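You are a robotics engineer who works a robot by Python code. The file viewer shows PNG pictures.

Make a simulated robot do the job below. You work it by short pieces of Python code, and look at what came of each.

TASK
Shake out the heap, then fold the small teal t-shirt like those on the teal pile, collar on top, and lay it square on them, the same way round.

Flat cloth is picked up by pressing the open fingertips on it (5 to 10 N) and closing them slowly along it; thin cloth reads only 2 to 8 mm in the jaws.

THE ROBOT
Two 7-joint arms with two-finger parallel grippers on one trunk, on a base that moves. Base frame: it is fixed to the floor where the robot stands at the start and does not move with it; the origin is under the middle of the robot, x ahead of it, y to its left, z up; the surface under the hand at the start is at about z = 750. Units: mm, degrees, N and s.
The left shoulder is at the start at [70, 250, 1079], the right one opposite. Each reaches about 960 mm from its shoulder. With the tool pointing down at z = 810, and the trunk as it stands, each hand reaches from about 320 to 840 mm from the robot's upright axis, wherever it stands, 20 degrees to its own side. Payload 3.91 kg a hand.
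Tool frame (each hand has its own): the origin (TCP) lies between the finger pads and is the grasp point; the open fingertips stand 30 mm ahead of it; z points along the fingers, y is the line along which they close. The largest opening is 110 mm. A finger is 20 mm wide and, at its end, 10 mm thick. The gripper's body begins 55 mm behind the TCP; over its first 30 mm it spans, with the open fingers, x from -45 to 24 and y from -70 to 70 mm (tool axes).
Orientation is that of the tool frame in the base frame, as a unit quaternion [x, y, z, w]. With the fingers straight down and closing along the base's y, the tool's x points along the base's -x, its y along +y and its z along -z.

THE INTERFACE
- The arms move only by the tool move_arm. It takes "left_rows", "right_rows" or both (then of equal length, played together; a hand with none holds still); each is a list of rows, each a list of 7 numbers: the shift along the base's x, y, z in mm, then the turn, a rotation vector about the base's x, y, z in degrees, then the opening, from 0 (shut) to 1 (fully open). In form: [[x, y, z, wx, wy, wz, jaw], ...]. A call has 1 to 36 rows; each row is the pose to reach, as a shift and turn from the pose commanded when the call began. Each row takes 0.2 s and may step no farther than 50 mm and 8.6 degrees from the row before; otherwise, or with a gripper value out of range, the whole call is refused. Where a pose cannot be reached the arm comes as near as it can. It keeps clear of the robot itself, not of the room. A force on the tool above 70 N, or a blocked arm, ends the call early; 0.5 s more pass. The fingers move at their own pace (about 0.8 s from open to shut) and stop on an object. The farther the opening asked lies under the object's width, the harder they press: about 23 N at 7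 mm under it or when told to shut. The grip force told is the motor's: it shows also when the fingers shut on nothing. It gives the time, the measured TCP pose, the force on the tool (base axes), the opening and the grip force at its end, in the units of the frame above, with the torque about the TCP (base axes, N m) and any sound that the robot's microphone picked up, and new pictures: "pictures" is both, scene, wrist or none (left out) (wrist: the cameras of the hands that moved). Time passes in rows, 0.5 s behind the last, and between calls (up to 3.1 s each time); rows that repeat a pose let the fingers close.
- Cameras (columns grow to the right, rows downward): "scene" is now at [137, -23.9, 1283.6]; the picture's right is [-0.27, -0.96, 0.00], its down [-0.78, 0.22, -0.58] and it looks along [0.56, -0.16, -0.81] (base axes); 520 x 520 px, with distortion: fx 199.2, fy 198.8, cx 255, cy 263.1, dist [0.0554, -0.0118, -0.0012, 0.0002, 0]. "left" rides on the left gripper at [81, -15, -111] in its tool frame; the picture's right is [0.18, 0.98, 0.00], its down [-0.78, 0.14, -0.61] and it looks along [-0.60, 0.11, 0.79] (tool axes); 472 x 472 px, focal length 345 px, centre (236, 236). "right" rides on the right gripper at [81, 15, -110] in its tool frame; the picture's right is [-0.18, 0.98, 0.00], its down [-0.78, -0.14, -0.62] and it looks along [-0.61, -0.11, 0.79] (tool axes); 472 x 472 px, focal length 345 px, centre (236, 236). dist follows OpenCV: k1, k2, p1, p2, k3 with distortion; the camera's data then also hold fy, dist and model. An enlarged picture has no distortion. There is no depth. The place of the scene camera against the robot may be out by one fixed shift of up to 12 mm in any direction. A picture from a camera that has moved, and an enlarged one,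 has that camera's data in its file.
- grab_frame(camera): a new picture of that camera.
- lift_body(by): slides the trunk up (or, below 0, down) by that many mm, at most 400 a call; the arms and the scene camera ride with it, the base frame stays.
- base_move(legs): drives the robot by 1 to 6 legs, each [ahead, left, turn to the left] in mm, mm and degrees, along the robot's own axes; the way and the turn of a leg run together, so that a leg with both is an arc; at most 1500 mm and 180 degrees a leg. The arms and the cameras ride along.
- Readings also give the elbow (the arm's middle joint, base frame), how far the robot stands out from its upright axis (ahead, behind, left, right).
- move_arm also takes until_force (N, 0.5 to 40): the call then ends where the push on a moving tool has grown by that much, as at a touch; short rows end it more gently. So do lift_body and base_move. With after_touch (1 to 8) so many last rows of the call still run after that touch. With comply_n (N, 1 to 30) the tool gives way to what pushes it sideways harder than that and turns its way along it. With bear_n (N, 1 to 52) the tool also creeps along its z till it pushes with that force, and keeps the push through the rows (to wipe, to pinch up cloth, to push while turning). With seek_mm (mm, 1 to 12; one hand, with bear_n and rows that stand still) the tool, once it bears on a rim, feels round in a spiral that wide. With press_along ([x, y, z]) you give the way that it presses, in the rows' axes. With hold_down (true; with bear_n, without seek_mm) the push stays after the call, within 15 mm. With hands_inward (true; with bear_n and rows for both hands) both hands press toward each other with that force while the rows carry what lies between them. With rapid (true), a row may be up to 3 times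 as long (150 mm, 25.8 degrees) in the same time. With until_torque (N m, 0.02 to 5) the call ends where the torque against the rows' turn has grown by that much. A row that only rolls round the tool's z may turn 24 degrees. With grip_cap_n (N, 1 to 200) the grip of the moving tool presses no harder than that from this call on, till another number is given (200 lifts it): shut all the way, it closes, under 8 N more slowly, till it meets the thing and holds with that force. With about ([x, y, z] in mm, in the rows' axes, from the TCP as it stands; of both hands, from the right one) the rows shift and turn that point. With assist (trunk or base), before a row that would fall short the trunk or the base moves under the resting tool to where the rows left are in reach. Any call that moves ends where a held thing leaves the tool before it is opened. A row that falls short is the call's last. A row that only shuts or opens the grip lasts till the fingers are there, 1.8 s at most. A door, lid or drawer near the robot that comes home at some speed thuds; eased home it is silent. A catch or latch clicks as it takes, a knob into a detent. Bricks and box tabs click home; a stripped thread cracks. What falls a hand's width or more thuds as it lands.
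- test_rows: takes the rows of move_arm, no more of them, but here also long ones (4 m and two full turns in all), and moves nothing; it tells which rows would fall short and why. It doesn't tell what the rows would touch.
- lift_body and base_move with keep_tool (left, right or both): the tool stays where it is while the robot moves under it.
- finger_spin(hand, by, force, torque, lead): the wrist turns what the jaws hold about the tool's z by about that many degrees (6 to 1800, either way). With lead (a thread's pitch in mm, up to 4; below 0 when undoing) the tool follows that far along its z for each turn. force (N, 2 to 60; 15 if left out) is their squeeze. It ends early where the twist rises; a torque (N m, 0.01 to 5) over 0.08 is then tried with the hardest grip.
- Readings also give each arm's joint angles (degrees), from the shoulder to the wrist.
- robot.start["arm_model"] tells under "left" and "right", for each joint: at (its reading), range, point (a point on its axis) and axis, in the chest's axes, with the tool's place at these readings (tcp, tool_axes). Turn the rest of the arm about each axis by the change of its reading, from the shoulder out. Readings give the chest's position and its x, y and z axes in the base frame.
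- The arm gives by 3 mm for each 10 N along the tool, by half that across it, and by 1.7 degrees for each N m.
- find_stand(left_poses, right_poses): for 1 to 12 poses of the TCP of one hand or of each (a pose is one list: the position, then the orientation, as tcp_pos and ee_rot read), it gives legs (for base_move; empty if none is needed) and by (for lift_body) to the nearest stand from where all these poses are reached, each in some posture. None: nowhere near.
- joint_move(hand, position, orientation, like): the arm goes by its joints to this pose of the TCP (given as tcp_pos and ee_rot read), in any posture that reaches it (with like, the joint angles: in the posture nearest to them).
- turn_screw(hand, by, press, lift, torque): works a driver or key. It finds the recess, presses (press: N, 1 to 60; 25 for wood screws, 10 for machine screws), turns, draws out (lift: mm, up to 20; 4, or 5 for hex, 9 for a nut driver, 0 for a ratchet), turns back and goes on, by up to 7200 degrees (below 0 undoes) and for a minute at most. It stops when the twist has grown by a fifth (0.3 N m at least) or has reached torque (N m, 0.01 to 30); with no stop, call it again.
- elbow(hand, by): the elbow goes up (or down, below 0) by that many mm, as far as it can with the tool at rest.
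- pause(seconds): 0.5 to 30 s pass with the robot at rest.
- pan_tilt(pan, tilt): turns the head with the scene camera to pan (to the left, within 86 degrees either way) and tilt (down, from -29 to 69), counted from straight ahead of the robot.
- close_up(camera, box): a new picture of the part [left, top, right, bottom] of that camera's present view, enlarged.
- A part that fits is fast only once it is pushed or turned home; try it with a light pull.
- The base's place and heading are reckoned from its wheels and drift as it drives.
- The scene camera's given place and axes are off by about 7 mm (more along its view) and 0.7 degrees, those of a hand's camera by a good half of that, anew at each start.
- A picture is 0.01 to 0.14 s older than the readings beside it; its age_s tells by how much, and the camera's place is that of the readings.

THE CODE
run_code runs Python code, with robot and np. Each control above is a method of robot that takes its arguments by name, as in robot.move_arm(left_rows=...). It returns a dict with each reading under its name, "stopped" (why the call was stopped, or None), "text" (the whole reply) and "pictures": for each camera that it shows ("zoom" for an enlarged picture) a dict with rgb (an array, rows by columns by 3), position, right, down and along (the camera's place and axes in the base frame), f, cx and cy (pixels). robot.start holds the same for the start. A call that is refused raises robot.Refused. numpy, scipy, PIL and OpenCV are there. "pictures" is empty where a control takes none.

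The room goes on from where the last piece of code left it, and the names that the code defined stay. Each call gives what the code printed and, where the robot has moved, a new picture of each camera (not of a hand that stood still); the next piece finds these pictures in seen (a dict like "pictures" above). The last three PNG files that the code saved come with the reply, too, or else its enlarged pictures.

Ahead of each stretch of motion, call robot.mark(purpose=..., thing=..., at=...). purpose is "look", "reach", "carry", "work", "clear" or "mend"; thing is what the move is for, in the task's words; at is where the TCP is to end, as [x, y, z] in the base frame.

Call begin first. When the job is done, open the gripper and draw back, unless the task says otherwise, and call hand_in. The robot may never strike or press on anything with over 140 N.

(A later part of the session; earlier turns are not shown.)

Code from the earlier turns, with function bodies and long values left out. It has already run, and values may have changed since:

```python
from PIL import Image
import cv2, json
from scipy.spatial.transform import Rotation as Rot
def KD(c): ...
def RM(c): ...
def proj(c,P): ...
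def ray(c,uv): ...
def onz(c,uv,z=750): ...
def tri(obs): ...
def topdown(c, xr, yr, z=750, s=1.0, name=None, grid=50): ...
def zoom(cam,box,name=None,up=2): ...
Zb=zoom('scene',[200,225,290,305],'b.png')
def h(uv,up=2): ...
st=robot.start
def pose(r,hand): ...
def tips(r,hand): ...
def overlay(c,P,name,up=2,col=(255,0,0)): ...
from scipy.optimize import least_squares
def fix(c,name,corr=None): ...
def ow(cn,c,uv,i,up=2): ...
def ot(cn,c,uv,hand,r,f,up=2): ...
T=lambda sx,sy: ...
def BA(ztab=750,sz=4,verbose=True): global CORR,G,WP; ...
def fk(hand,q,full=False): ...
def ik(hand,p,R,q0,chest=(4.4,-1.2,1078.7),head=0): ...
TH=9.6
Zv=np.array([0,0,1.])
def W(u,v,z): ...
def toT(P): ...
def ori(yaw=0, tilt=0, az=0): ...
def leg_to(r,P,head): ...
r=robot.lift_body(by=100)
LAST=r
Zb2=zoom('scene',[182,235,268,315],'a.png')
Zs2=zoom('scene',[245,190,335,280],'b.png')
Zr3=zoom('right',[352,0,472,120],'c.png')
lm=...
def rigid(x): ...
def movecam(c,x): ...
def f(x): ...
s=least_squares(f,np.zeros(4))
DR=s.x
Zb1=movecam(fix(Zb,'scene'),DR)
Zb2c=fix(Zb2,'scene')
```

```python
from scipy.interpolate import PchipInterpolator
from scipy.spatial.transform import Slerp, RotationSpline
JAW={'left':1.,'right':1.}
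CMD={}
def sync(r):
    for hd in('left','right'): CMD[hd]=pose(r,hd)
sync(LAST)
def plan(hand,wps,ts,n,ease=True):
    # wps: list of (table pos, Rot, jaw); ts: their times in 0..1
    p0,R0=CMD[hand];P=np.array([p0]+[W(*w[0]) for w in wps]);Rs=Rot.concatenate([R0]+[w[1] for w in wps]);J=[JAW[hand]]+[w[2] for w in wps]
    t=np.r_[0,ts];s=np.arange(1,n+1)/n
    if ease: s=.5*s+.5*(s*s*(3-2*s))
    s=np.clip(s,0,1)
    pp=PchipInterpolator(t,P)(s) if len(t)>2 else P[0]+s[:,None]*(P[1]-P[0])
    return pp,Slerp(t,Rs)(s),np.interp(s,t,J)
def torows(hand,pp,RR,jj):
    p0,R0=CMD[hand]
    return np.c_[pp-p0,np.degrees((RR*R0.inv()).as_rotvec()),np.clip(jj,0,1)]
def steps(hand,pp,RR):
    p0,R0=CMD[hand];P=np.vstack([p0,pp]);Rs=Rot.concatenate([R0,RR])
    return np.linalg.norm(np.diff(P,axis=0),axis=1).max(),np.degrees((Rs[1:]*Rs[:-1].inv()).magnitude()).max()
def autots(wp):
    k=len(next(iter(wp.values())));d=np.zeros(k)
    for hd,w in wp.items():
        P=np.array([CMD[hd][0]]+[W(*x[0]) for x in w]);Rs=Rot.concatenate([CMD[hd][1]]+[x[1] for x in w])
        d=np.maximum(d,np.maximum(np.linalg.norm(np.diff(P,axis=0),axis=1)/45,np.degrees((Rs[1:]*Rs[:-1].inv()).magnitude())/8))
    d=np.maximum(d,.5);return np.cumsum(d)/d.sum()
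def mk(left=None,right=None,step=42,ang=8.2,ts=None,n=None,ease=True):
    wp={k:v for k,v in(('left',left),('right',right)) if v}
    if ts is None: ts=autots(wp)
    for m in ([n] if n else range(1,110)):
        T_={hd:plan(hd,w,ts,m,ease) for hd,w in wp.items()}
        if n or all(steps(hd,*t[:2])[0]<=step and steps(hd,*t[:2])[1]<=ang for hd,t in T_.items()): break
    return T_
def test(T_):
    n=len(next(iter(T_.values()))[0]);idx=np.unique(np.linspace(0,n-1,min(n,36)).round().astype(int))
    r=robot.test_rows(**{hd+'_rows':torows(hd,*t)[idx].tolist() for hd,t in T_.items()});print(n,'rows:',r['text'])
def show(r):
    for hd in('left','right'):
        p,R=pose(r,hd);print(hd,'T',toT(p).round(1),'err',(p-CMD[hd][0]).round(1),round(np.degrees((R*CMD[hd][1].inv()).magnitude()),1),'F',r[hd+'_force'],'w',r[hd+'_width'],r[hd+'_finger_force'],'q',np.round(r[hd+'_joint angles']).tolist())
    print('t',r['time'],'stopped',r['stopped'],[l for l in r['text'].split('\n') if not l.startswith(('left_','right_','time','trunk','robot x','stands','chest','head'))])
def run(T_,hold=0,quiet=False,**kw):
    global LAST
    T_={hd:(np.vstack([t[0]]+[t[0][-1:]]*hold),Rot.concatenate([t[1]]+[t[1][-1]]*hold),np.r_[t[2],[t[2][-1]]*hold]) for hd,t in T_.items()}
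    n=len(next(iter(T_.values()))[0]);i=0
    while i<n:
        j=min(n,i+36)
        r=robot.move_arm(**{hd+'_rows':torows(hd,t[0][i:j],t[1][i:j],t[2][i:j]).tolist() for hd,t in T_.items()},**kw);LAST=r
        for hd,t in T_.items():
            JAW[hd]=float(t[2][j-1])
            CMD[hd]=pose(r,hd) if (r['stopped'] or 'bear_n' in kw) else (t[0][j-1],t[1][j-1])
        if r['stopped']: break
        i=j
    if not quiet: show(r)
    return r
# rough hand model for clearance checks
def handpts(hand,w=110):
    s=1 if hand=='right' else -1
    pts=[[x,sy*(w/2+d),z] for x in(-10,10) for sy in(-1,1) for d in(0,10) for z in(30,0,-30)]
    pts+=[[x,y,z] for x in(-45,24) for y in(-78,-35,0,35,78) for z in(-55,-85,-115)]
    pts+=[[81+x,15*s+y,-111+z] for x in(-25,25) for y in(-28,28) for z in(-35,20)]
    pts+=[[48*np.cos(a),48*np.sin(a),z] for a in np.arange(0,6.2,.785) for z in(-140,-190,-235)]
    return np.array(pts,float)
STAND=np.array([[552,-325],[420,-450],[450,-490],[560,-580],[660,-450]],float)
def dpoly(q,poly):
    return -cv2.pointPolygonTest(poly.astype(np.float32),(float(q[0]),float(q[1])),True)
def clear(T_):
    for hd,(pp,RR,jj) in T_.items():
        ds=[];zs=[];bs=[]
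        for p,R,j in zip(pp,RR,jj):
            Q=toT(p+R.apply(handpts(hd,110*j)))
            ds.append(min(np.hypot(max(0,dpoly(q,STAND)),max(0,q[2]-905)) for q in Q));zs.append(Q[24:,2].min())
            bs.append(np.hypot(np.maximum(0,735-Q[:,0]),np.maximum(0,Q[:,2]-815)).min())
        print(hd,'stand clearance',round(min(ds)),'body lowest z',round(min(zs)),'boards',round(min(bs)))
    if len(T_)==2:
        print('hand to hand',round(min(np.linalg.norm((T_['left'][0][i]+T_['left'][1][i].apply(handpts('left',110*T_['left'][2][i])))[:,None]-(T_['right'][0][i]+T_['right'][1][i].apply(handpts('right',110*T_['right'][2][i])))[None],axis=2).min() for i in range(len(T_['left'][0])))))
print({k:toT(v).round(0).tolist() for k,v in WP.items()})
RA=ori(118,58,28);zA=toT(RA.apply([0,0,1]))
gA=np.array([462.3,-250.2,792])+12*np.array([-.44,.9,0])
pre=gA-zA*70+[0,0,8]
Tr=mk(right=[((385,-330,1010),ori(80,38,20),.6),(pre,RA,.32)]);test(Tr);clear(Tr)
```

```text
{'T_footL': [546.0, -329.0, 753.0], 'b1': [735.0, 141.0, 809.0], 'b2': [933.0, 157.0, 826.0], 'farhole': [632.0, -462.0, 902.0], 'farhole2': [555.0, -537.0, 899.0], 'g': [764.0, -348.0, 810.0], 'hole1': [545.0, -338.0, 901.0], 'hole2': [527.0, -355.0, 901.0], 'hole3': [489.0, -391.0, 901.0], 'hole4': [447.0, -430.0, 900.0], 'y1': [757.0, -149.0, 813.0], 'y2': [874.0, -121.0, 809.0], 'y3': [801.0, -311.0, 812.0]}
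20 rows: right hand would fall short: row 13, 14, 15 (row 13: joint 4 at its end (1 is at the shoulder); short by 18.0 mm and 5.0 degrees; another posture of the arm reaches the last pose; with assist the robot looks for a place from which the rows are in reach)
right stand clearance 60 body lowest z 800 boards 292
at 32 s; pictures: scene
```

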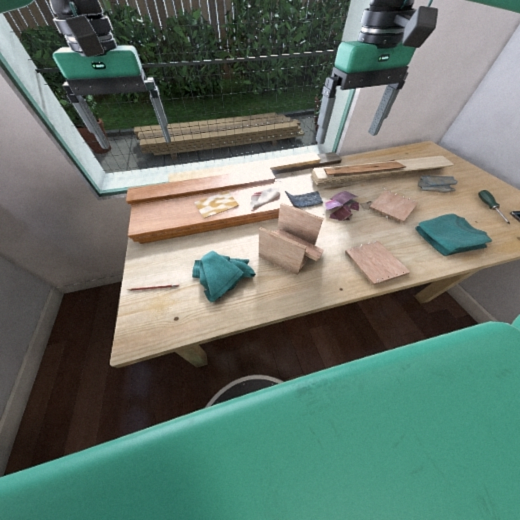

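```python
Tr=mk(right=[((450,-290,1000),ori(75,25,20),.6),((425,-272,900),ori(105,46,26),.4),(pre,RA,.32)]);test(Tr);clear(Tr);print(pre)
```

```text
20 rows: every row is in reach
right stand clearance 57 body lowest z 800 boards 278
[ 404.61 -267.27  837.09]
at 32 s; pictures: scene
```

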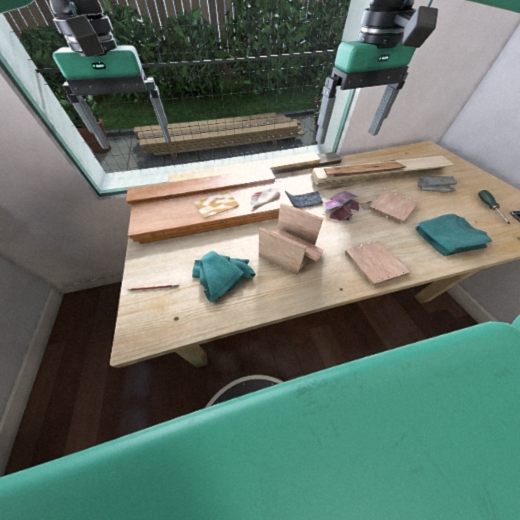

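```python
robot.mark(purpose='reach',thing='hem corner of the small teal t-shirt',at=W(*gA).tolist())
r=run(Tr)
Wr1=robot.grab_frame(camera='right')['pictures']['right'];Image.fromarray(Wr1['rgb']).resize((944,944),Image.LANCZOS).save('a.png')
Zc=zoom('scene',[182,235,268,315],'b.png')
```

```text
left T [ 579.2  -73.7 1206.8] err [-0.1  0.8  1. ] 0.0 F [0.0, 0.2, 0.1] w 110.0 0.1 q [117.0, 20.0, -99.0, 75.0, 114.0, -97.0, 54.0]
right T [ 403.  -265.1  839.2] err [-1.9  1.9  2.1] 0.2 F [-2.4, -1.3, 1.0] w 34.0 0.0 q [78.0, 43.0, -125.0, 131.0, -14.0, -62.0, 13.0]
t 37.6 stopped None ["right joints allow a turn about the tool's z of: [290.0, -200.0]"]
at 38 s; pictures: scene, right, a.png, b.png
```

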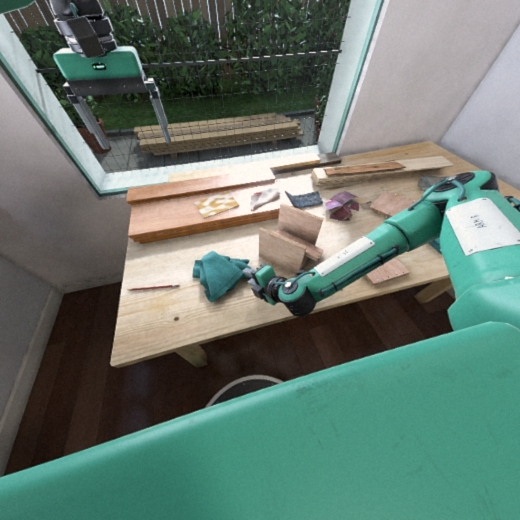

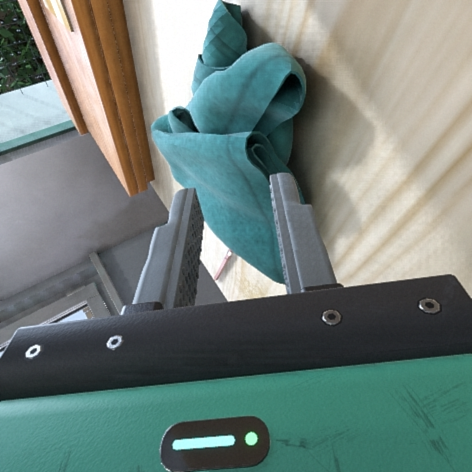

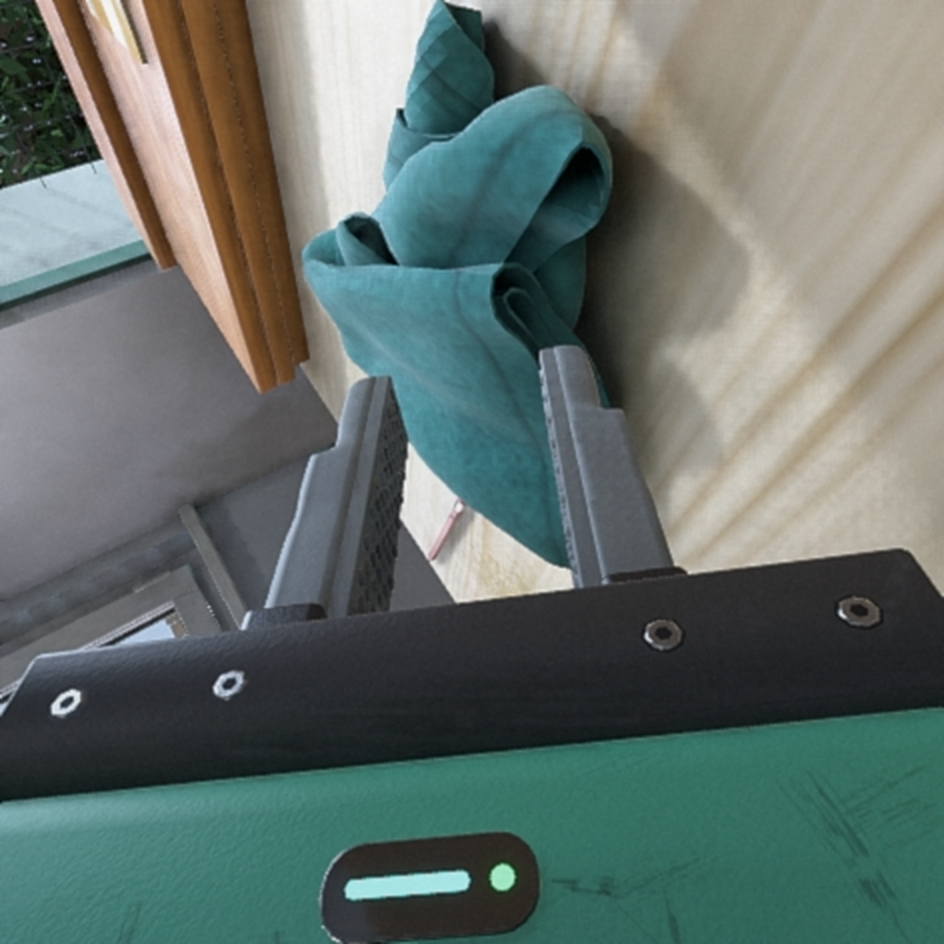

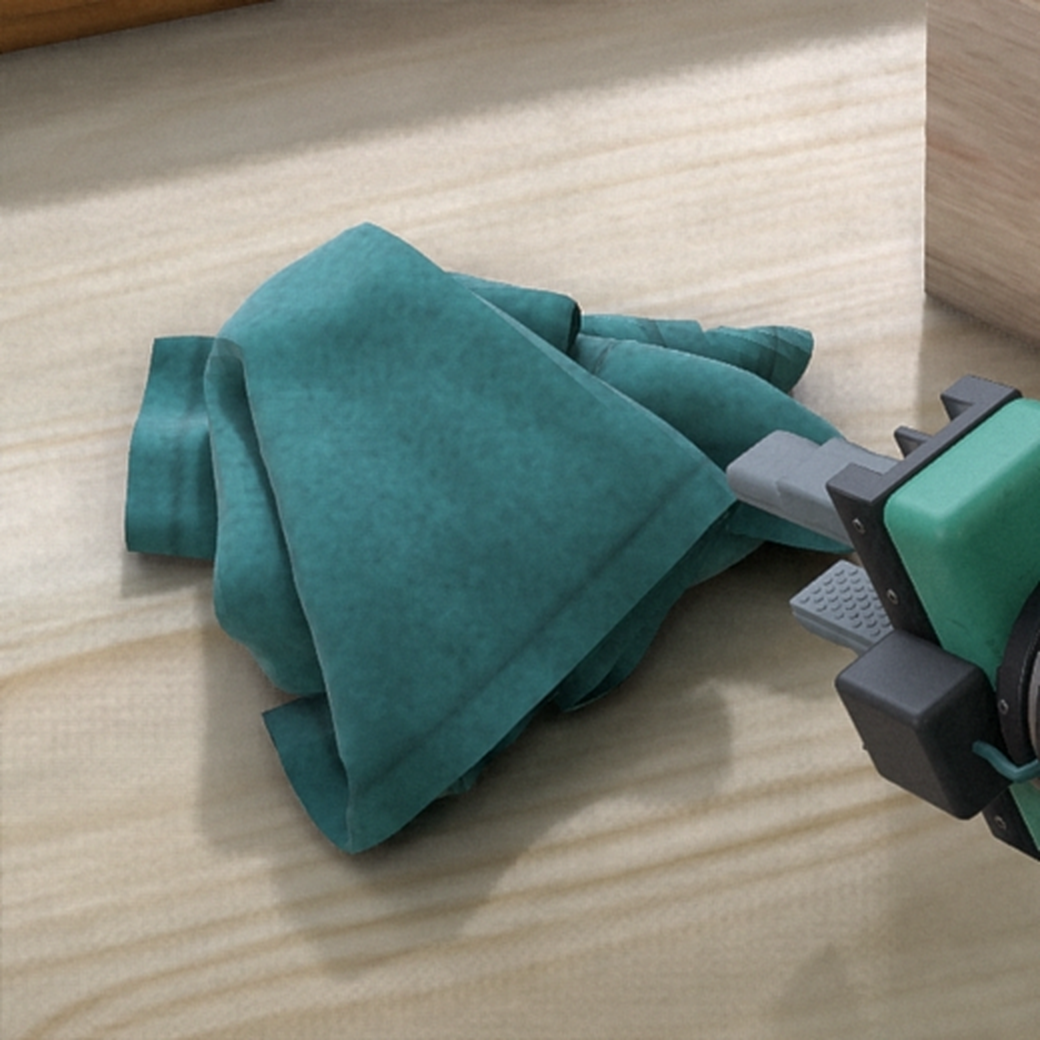

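```python
Wz=zoom('right',[215,100,315,200],'a.png')
Wz2=zoom('right',[140,0,340,200],'b.png')
for n in('a.png','b.png'): Image.open(n).rotate(-90).save(n)
```

```text
at 38 s; pictures: a.png, b.png
```

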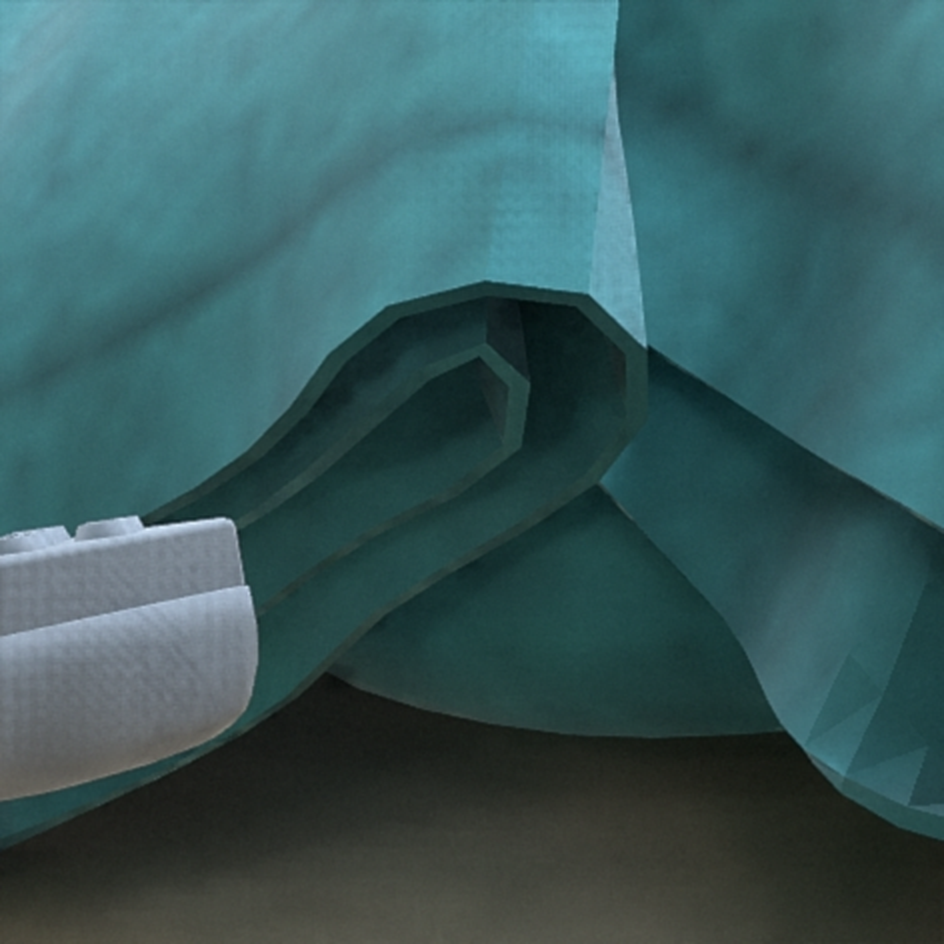

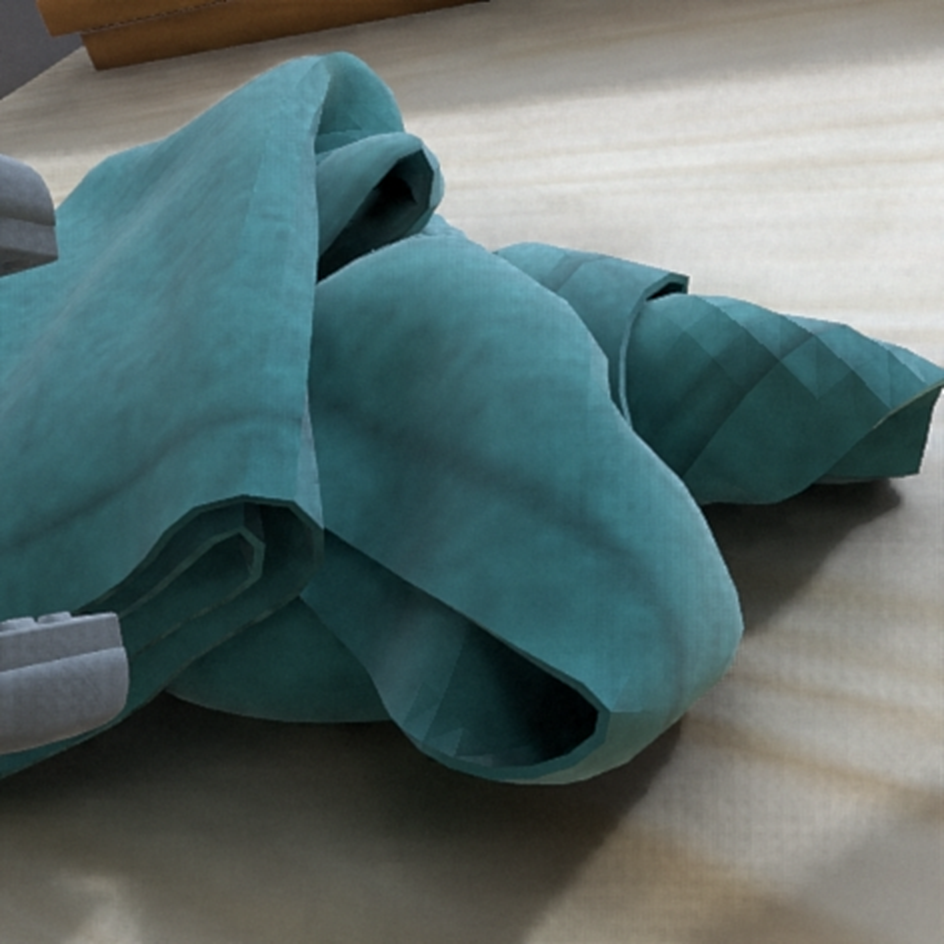

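```python
def unrot(p): return h((p[1],943-p[0]))
Wzc=fix(Wz,'right')
p,res=tri([(Wzc,unrot((648,355))),(Zb2c,h((744,492))),(Zb1,h((803,440)))]);print(toT(p),res);A=p
nrm=W(np.cos(np.radians(26)),np.sin(np.radians(26)),0)
def onplane(c,uv,P0,n):
    d=ray(c,uv)[0];return c['position']+d*((P0-c['position'])@n)/(d@n)
for q in[(490,283),(390,307),(250,450),(150,515),(600,485),(390,610),(240,730),(0,845)]:
    P=onplane(Wzc,unrot(q),A,nrm);print(q,toT(P),'along hem',round((P-A)@np.cross(Zv,nrm),1))
p,R=pose(LAST,'right');print('A in tool',R.inv().apply(A-p))
```

```text
[ 463.5  -250.72  788.28] [np.float64(1.4947391491421191), np.float64(0.7434425012084551), np.float64(0.9343741989571794)]
(490, 283) [ 459.58 -242.68  793.31] along hem 8.9
(390, 307) [ 456.51 -236.38  792.65] along hem 15.9
(250, 450) [ 450.41 -223.87  783.41] along hem 29.9
(150, 515) [ 446.2  -215.24  779.15] along hem 39.5
(600, 485) [ 460.23 -244.02  777.82] along hem 7.5
(390, 610) [ 452.46 -228.07  769.63] along hem 25.2
(240, 730) [ 445.71 -214.25  760.38] along hem 40.6
(0, 845) [ 434.74 -191.74  750.75] along hem 65.6
A in tool [15.67 11.54 77.96]
at 38 s; pictures: none, as the robot has not moved
```

```python
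hem=np.cross(Zv,nrm)
RA2=ori(118,60,28);RA2=Rot.from_rotvec(np.radians(-20)*RA2.apply([0,0,1]))*RA2
print('tool x',toT(RA2.apply([1,0,0])),'tool y',toT(RA2.apply([0,1,0])))
def tcp_for(depth,z):
    L=A+12*hem+depth*nrm;L[2]=z
    return toT(L-17*RA2.apply([0,1,0])-30*RA2.apply([0,0,1]))
w1=tcp_for(-10,773);w2=tcp_for(14,769);print(w1,w2)
Tr=mk(right=[(w1,RA2,.32),(w2,RA2,.32)],ts=[.62,1],n=7);test(Tr);clear(Tr)
```

```text
tool x [ 0.59 -0.75  0.3 ] tool y [-0.25 -0.52 -0.81]
[ 430.64 -247.63  801.83] [ 452.21 -237.11  797.83]
7 rows: every row is in reach
right stand clearance 44 body lowest z 749 boards 247
at 38 s; pictures: scene
```

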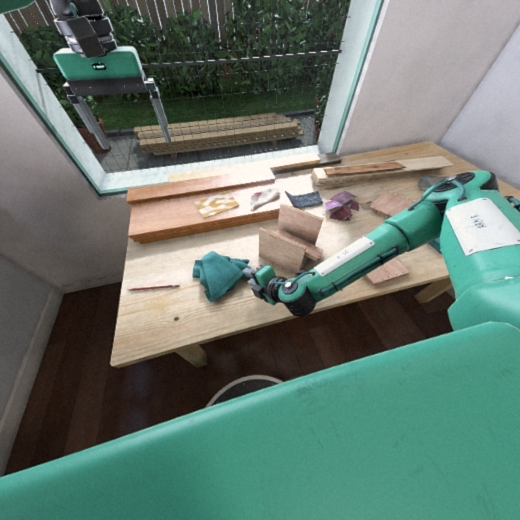

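```python
RA2=ori(118,57,28);RA2=Rot.from_rotvec(np.radians(-17)*RA2.apply([0,0,1]))*RA2
w1=tcp_for(-10,773);w2=tcp_for(13,769)
Tr=mk(right=[(w1,RA2,.32),(w2,RA2,.32)],ts=[.62,1],n=6);clear(Tr)
r=run(Tr)
Wz3=zoom('right',[130,80,360,310],'a.png');Image.open('a.png').rotate(-90).save('a.png')
Zc=zoom('scene',[182,235,268,315],'b.png')
```

```text
right stand clearance 43 body lowest z 755 boards 245
left T [ 579.2  -73.5 1206.8] err [-0.1  1.   1. ] 0.1 F [-0.1, 0.1, 0.2] w 110.0 0.0 q [117.0, 20.0, -99.0, 75.0, 114.0, -97.0, 54.0]
right T [ 451.9 -235.5  801.2] err [-1.7  1.8  2.2] 0.1 F [-2.8, -1.4, 1.2] w 34.0 0.1 q [78.0, 35.0, -125.0, 120.0, -11.0, -58.0, -0.0]
t 39.2 stopped None ["right joints allow a turn about the tool's z of: [300.0, -190.0]"]
at 39 s; pictures: scene, right, a.png, b.png
```

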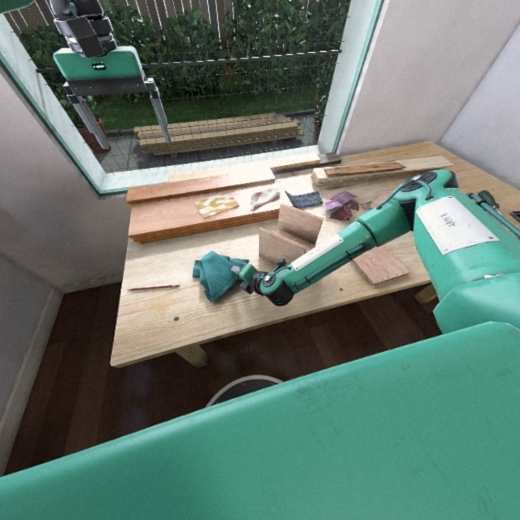

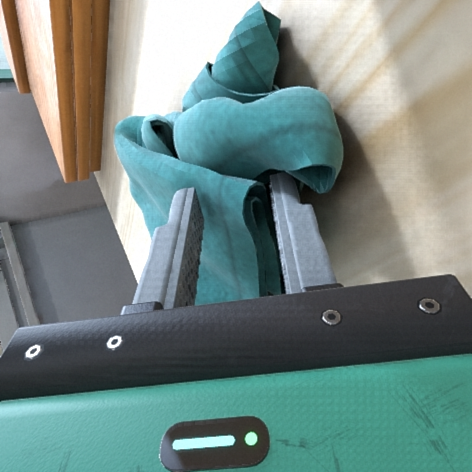

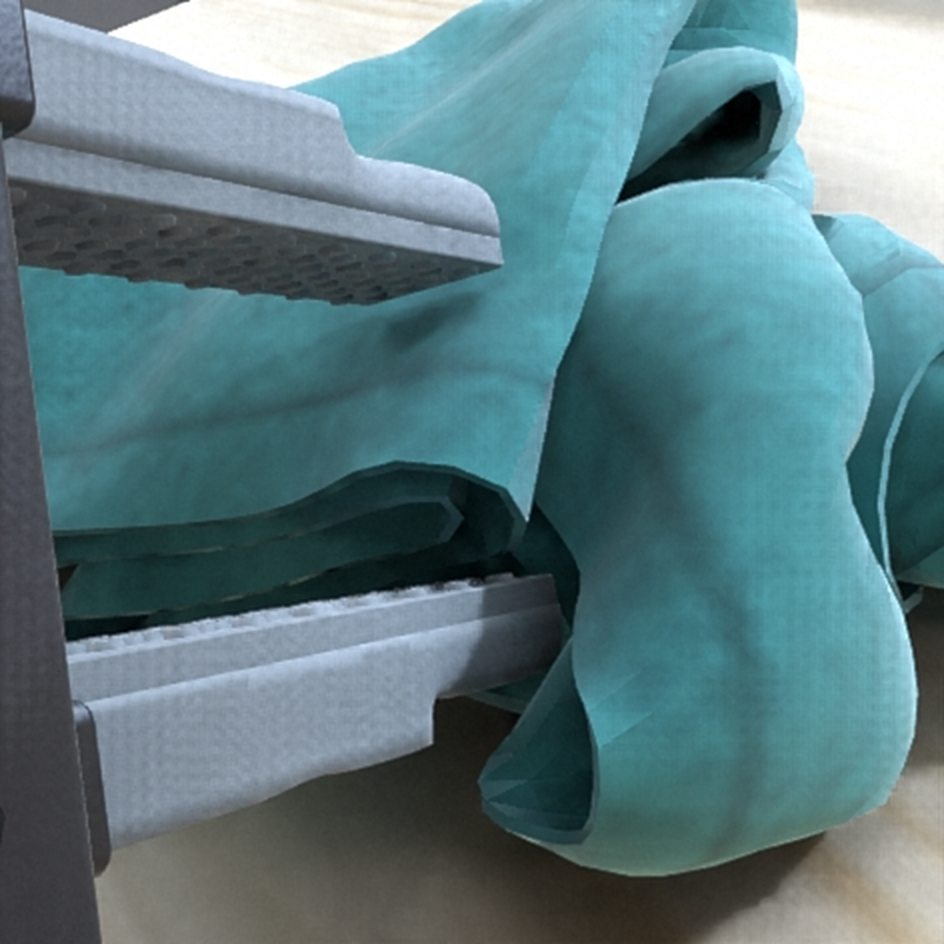

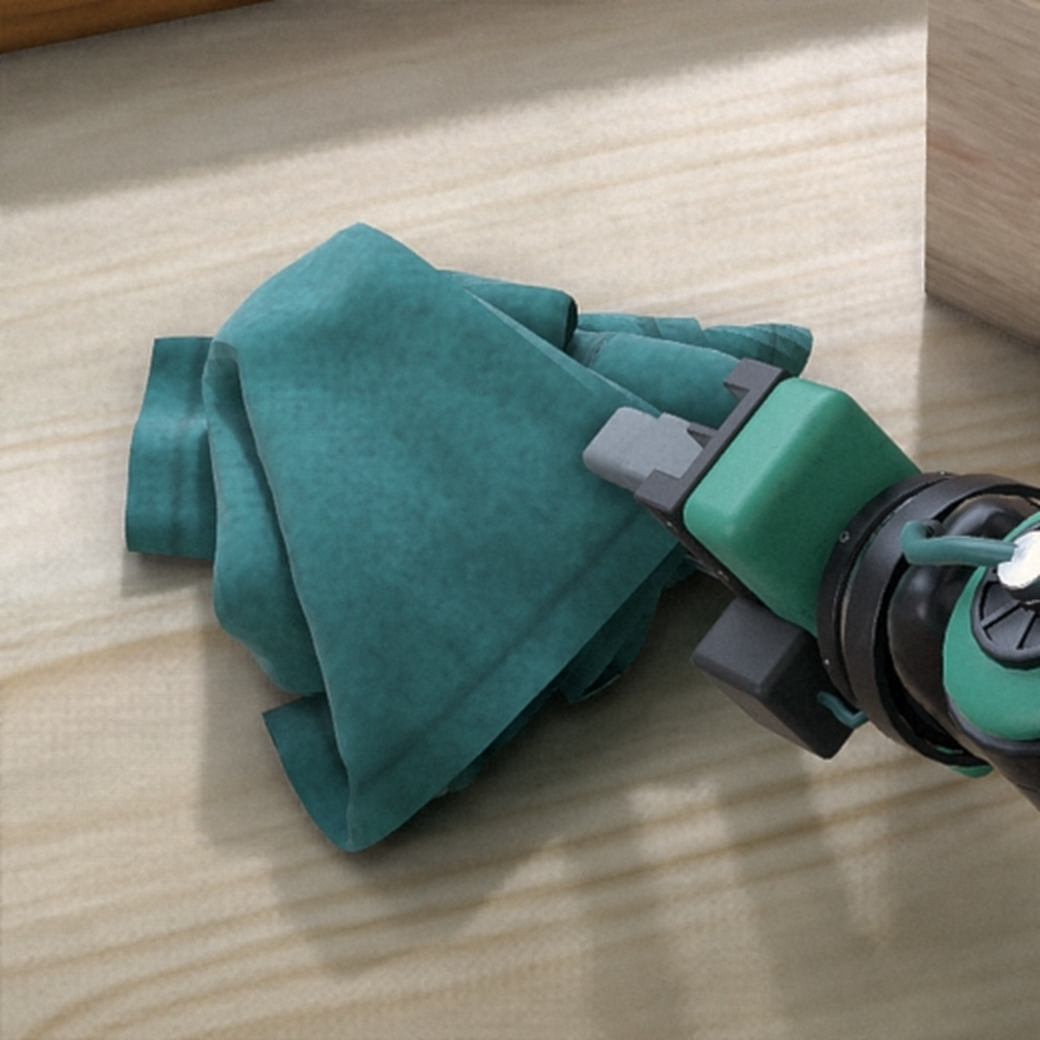

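```python
def grip(hands,j=0.,n=1,**kw):
    T_={hd:(np.array([CMD[hd][0]]*n),Rot.concatenate([CMD[hd][1]]*n),np.linspace(JAW[hd],j,n+1)[1:]) for hd in hands}
    return run(T_,**kw)
r=grip(['right'])
Tr=mk(right=[((462,-215,900),ori(110,45,20),0),((465,-195,1080),ori(95,30,5),0),((460,-190,1240),ori(90,25,0),0)],
      left=[((545,-10,1195),ori(-25,15,-90),.85),((490,80,1160),ori(-62,42,-90),.65),((455,120,1130),ori(-90,60,-90),.5)],step=36);test(Tr);clear(Tr)
```

```text
left T [ 579.2  -73.5 1206.9] err [-0.1  1.   1.1] 0.0 F [-0.2, 0.1, 0.0] w 110.0 0.0 q [117.0, 20.0, -99.0, 75.0, 114.0, -97.0, 54.0]
right T [ 451.5 -235.7  801.7] err [-2.   1.5  2.7] 0.4 F [-2.5, -1.5, 1.3] w 8.0 10.4 q [78.0, 36.0, -125.0, 120.0, -11.0, -58.0, -0.0]
t 44.5 stopped None ["right joints allow a turn about the tool's z of: [300.0, -190.0]"]
17 rows: every row is in reach
left stand clearance 335 body lowest z 1084 boards 367
right stand clearance 48 body lowest z 771 boards 246
hand to hand 161
at 45 s; pictures: scene, right
```

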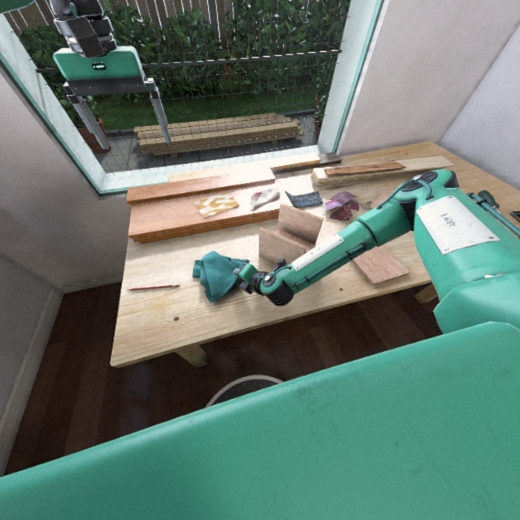

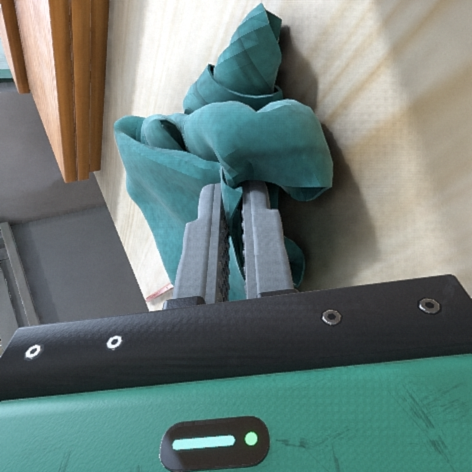

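```python
robot.mark(purpose='work',thing='lift the heap to shake it out',at=W(460,-190,1240).tolist())
r=run(Tr)
def look(box=None,name='a.png'):
    s=robot.grab_frame(camera='scene')['pictures']['scene'];return s
def boxof(P,m=15):
    s=fix(robot.grab_frame(camera='scene')['pictures']['scene'],'scene');uv=proj(s,[W(*p) for p in P]);a=uv.min(0)-m;b=uv.max(0)+m
    c=(a+b)/2;hw=max((b-a).max()/2,43);c=np.clip(c,hw,520-hw)
    return [c[0]-hw,c[1]-hw,c[0]+hw,c[1]+hw]
Zh=zoom('scene',boxof([(460,-350,1240),(460,0,1240),(460,-350,770),(460,0,770)]),'a.png')
```

```text
left T [ 452.6  120.4 1132.1] err [-2.4  0.   2.1] 0.4 F [-0.2, -0.4, -0.8] w 55.0 0.0 q [81.0, 73.0, -72.0, 108.0, 142.0, -67.0, -63.0]
right T [ 457.9 -187.8 1241.8] err [-2.4  1.8  1.8] 0.3 F [-1.1, -1.2, -0.3] w 7.5 9.6 q [119.0, 24.0, -86.0, 107.0, 95.0, -94.0, -7.0]
t 49.1 stopped None ["left joints allow a turn about the tool's z of: [110.0, -240.0]", "right joints allow a turn about the tool's z of: [180.0, -160.0]"]
at 50 s; pictures: scene, right, left, a.png
```

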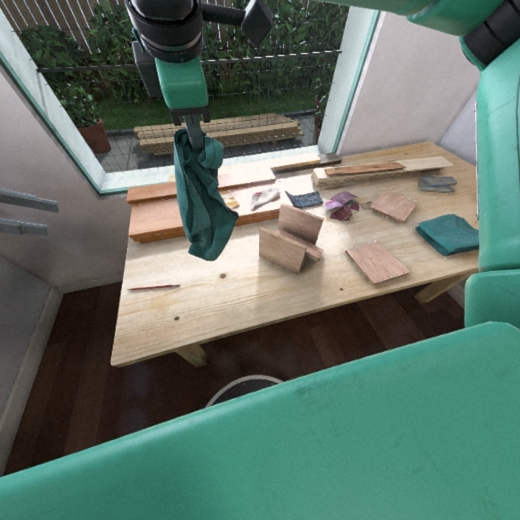

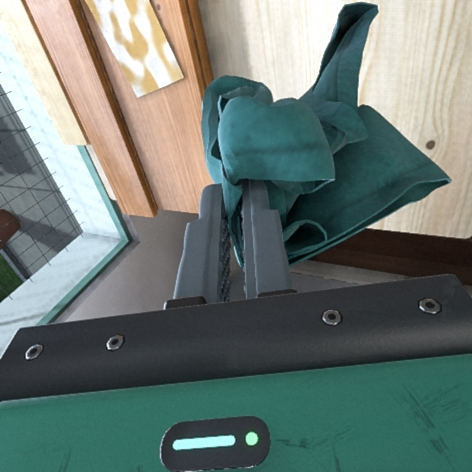

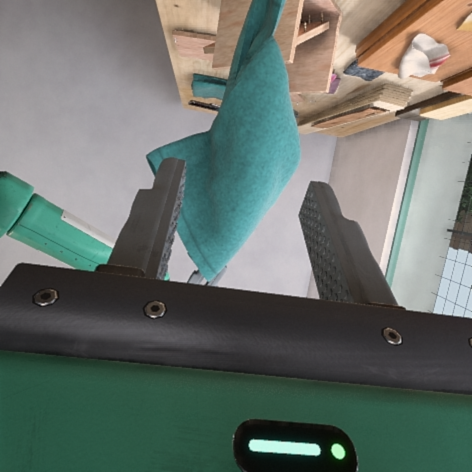

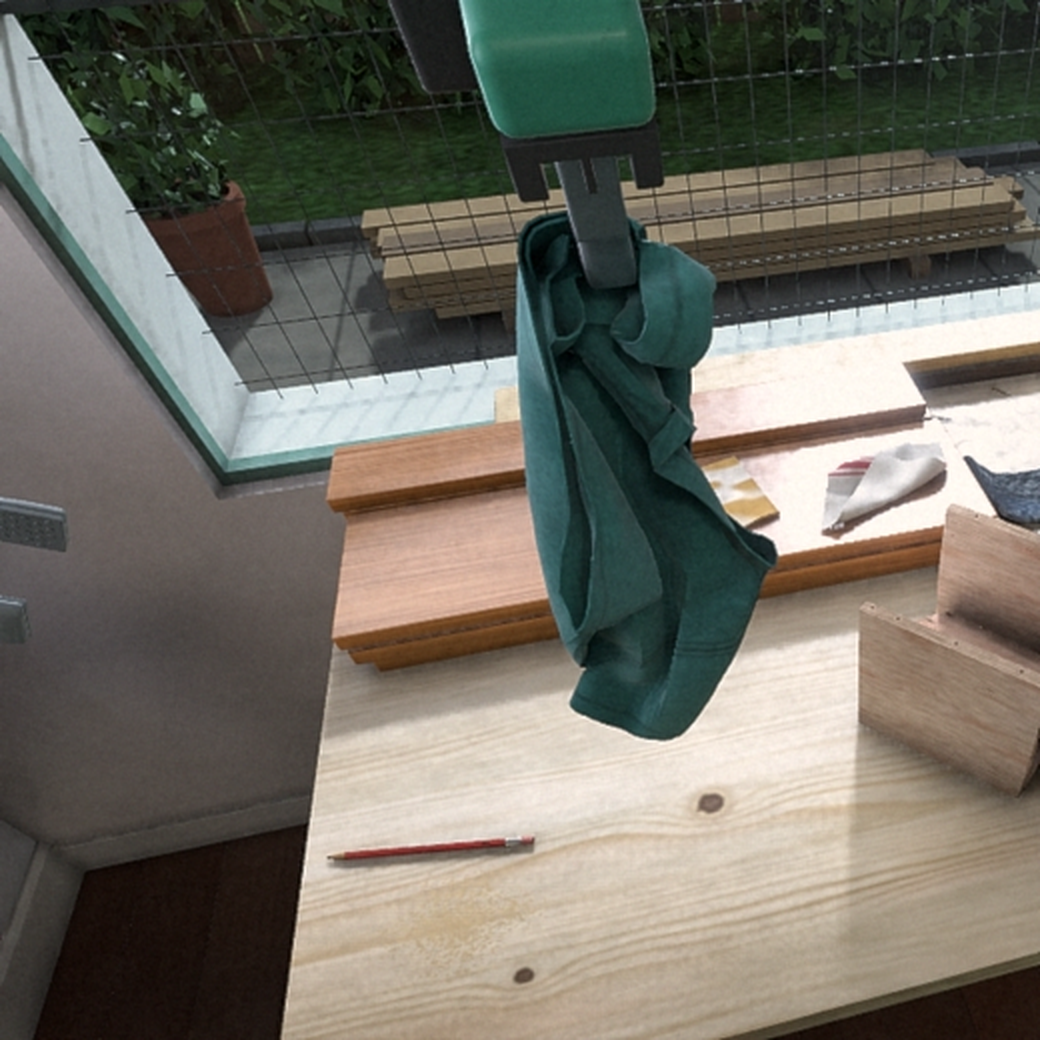

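```python
Zh1=zoom('scene',[155,115,245,205],'a.png')
Zh2=zoom('scene',[160,180,250,270],'b.png')
Zl1=zoom('left',[80,0,380,300],'c.png');Zr1=zoom('right',[190,0,472,282],'d.png')
Image.fromarray(np.hstack([np.array(Image.open(f)) for f in('c.png','d.png')])).save('c.png')
import os;os.remove('d.png')
```

```text
at 51 s; pictures: a.png, b.png, c.png
```

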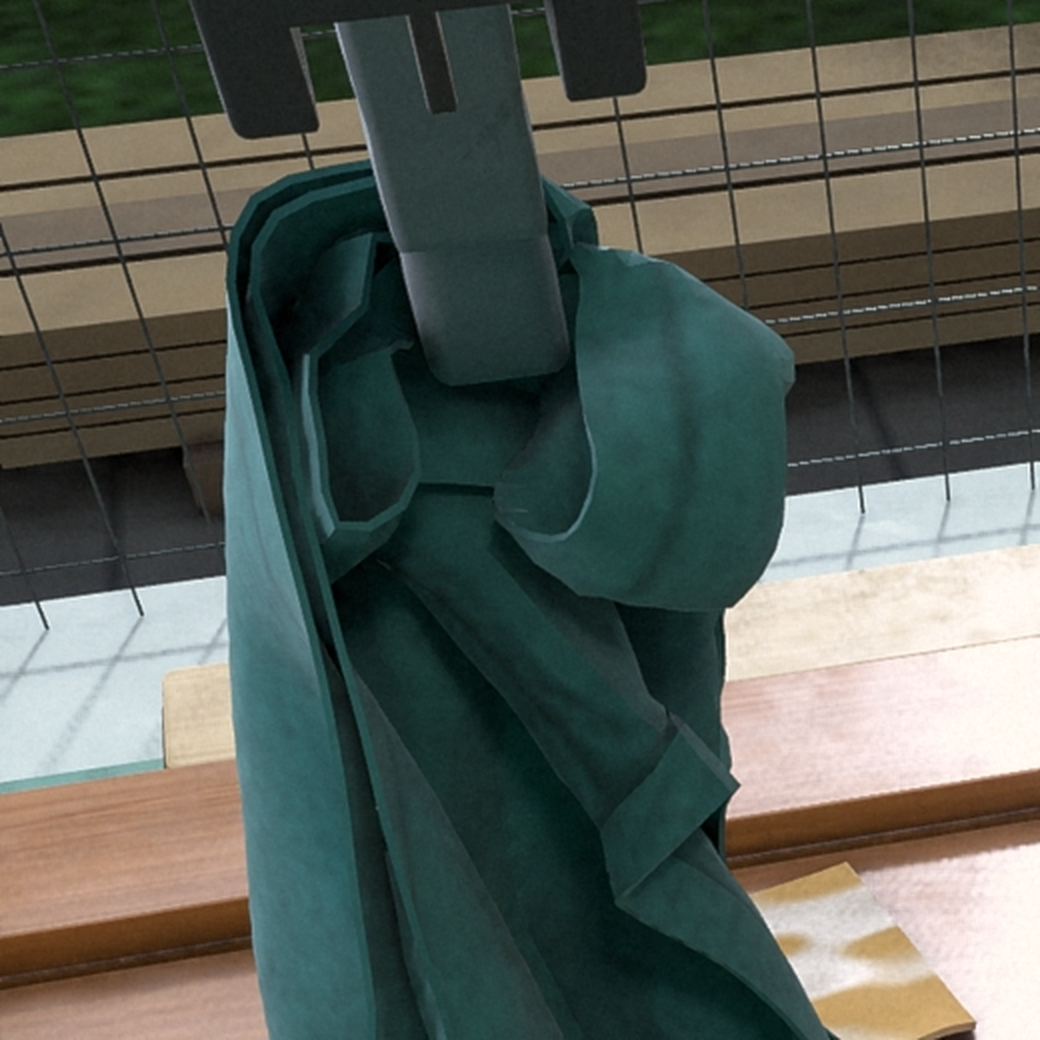

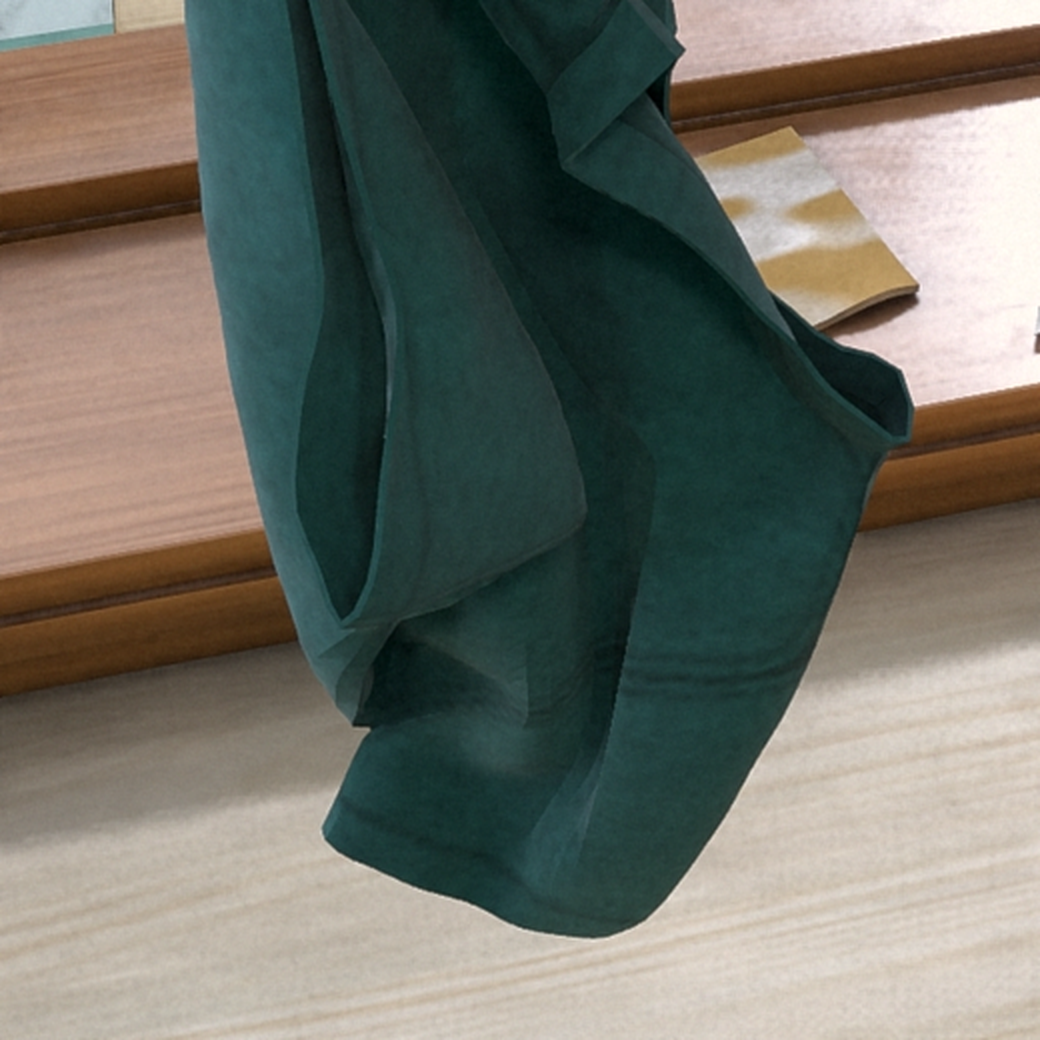

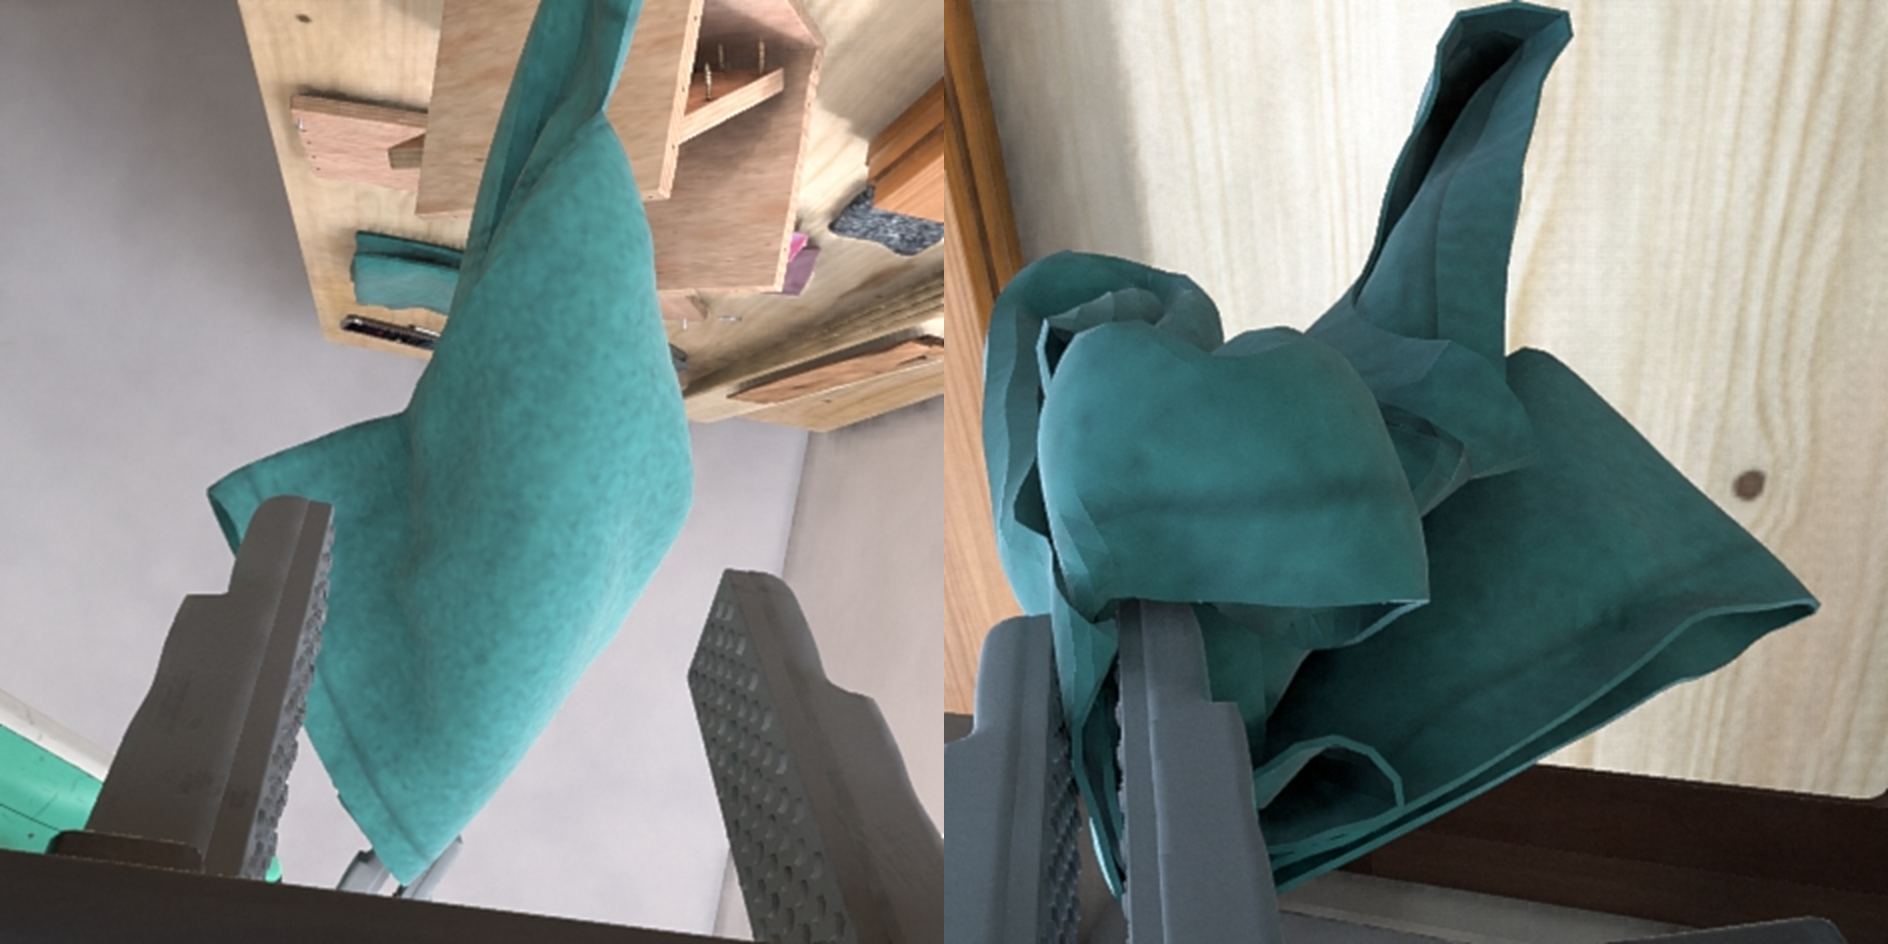

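```python
c1,c2,c3=fix(Zh2,'scene'),fix(Zl1,'left'),fix(Zr1,'right')
B,res=tri([(c1,h((345,626))),(c2,h((208,491))),(c3,h((874,604)))]);print('B',toT(B),np.round(res,1))
def linedir(obs):
    N=[np.cross(*ray(c,[h(a),h(b)])) for c,a,b in obs];N=[n/np.linalg.norm(n) for n in N]
    u,s,vt=np.linalg.svd(np.array(N));d=vt[-1]
    c,a,b=obs[0]
    if (proj(c,B+d*5)[0]-proj(c,B)[0])@(np.array(b)-a)<0:d=-d
    return d,s
seam,s=linedir([(c3,(874,604),(700,440)),(c2,(208,491),(330,432)),(c1,(345,626),(470,592))]);print('seam',toT(seam),s)
hemd,s=linedir([(c3,(874,604),(620,715)),(c2,(208,491),(308,715)),(c1,(345,626),(352,280))]);print('hem',toT(hemd),s)
n=np.cross(seam,hemd);print('normal',toT(n/np.linalg.norm(n)),np.degrees(np.arccos(seam@hemd)))
p,R=pose(LAST,'right');print('dist to grip',np.linalg.norm(p+R.apply([0,0,12])-B))
Zcol=zoom('right',[300,0,410,110],'a.png')
```

```text
B [ 370.02 -138.96 1097.45] [0.7 2.5 2.2]
seam [ 0.71 -0.42 -0.57] [1.58 0.71 0.02]
hem [ 0.46 -0.25  0.85] [1.47 0.91 0.04]
normal [-0.5  -0.86  0.01] 93.3094541590588
dist to grip 169.84365505846856
at 51 s; pictures: a.png
```

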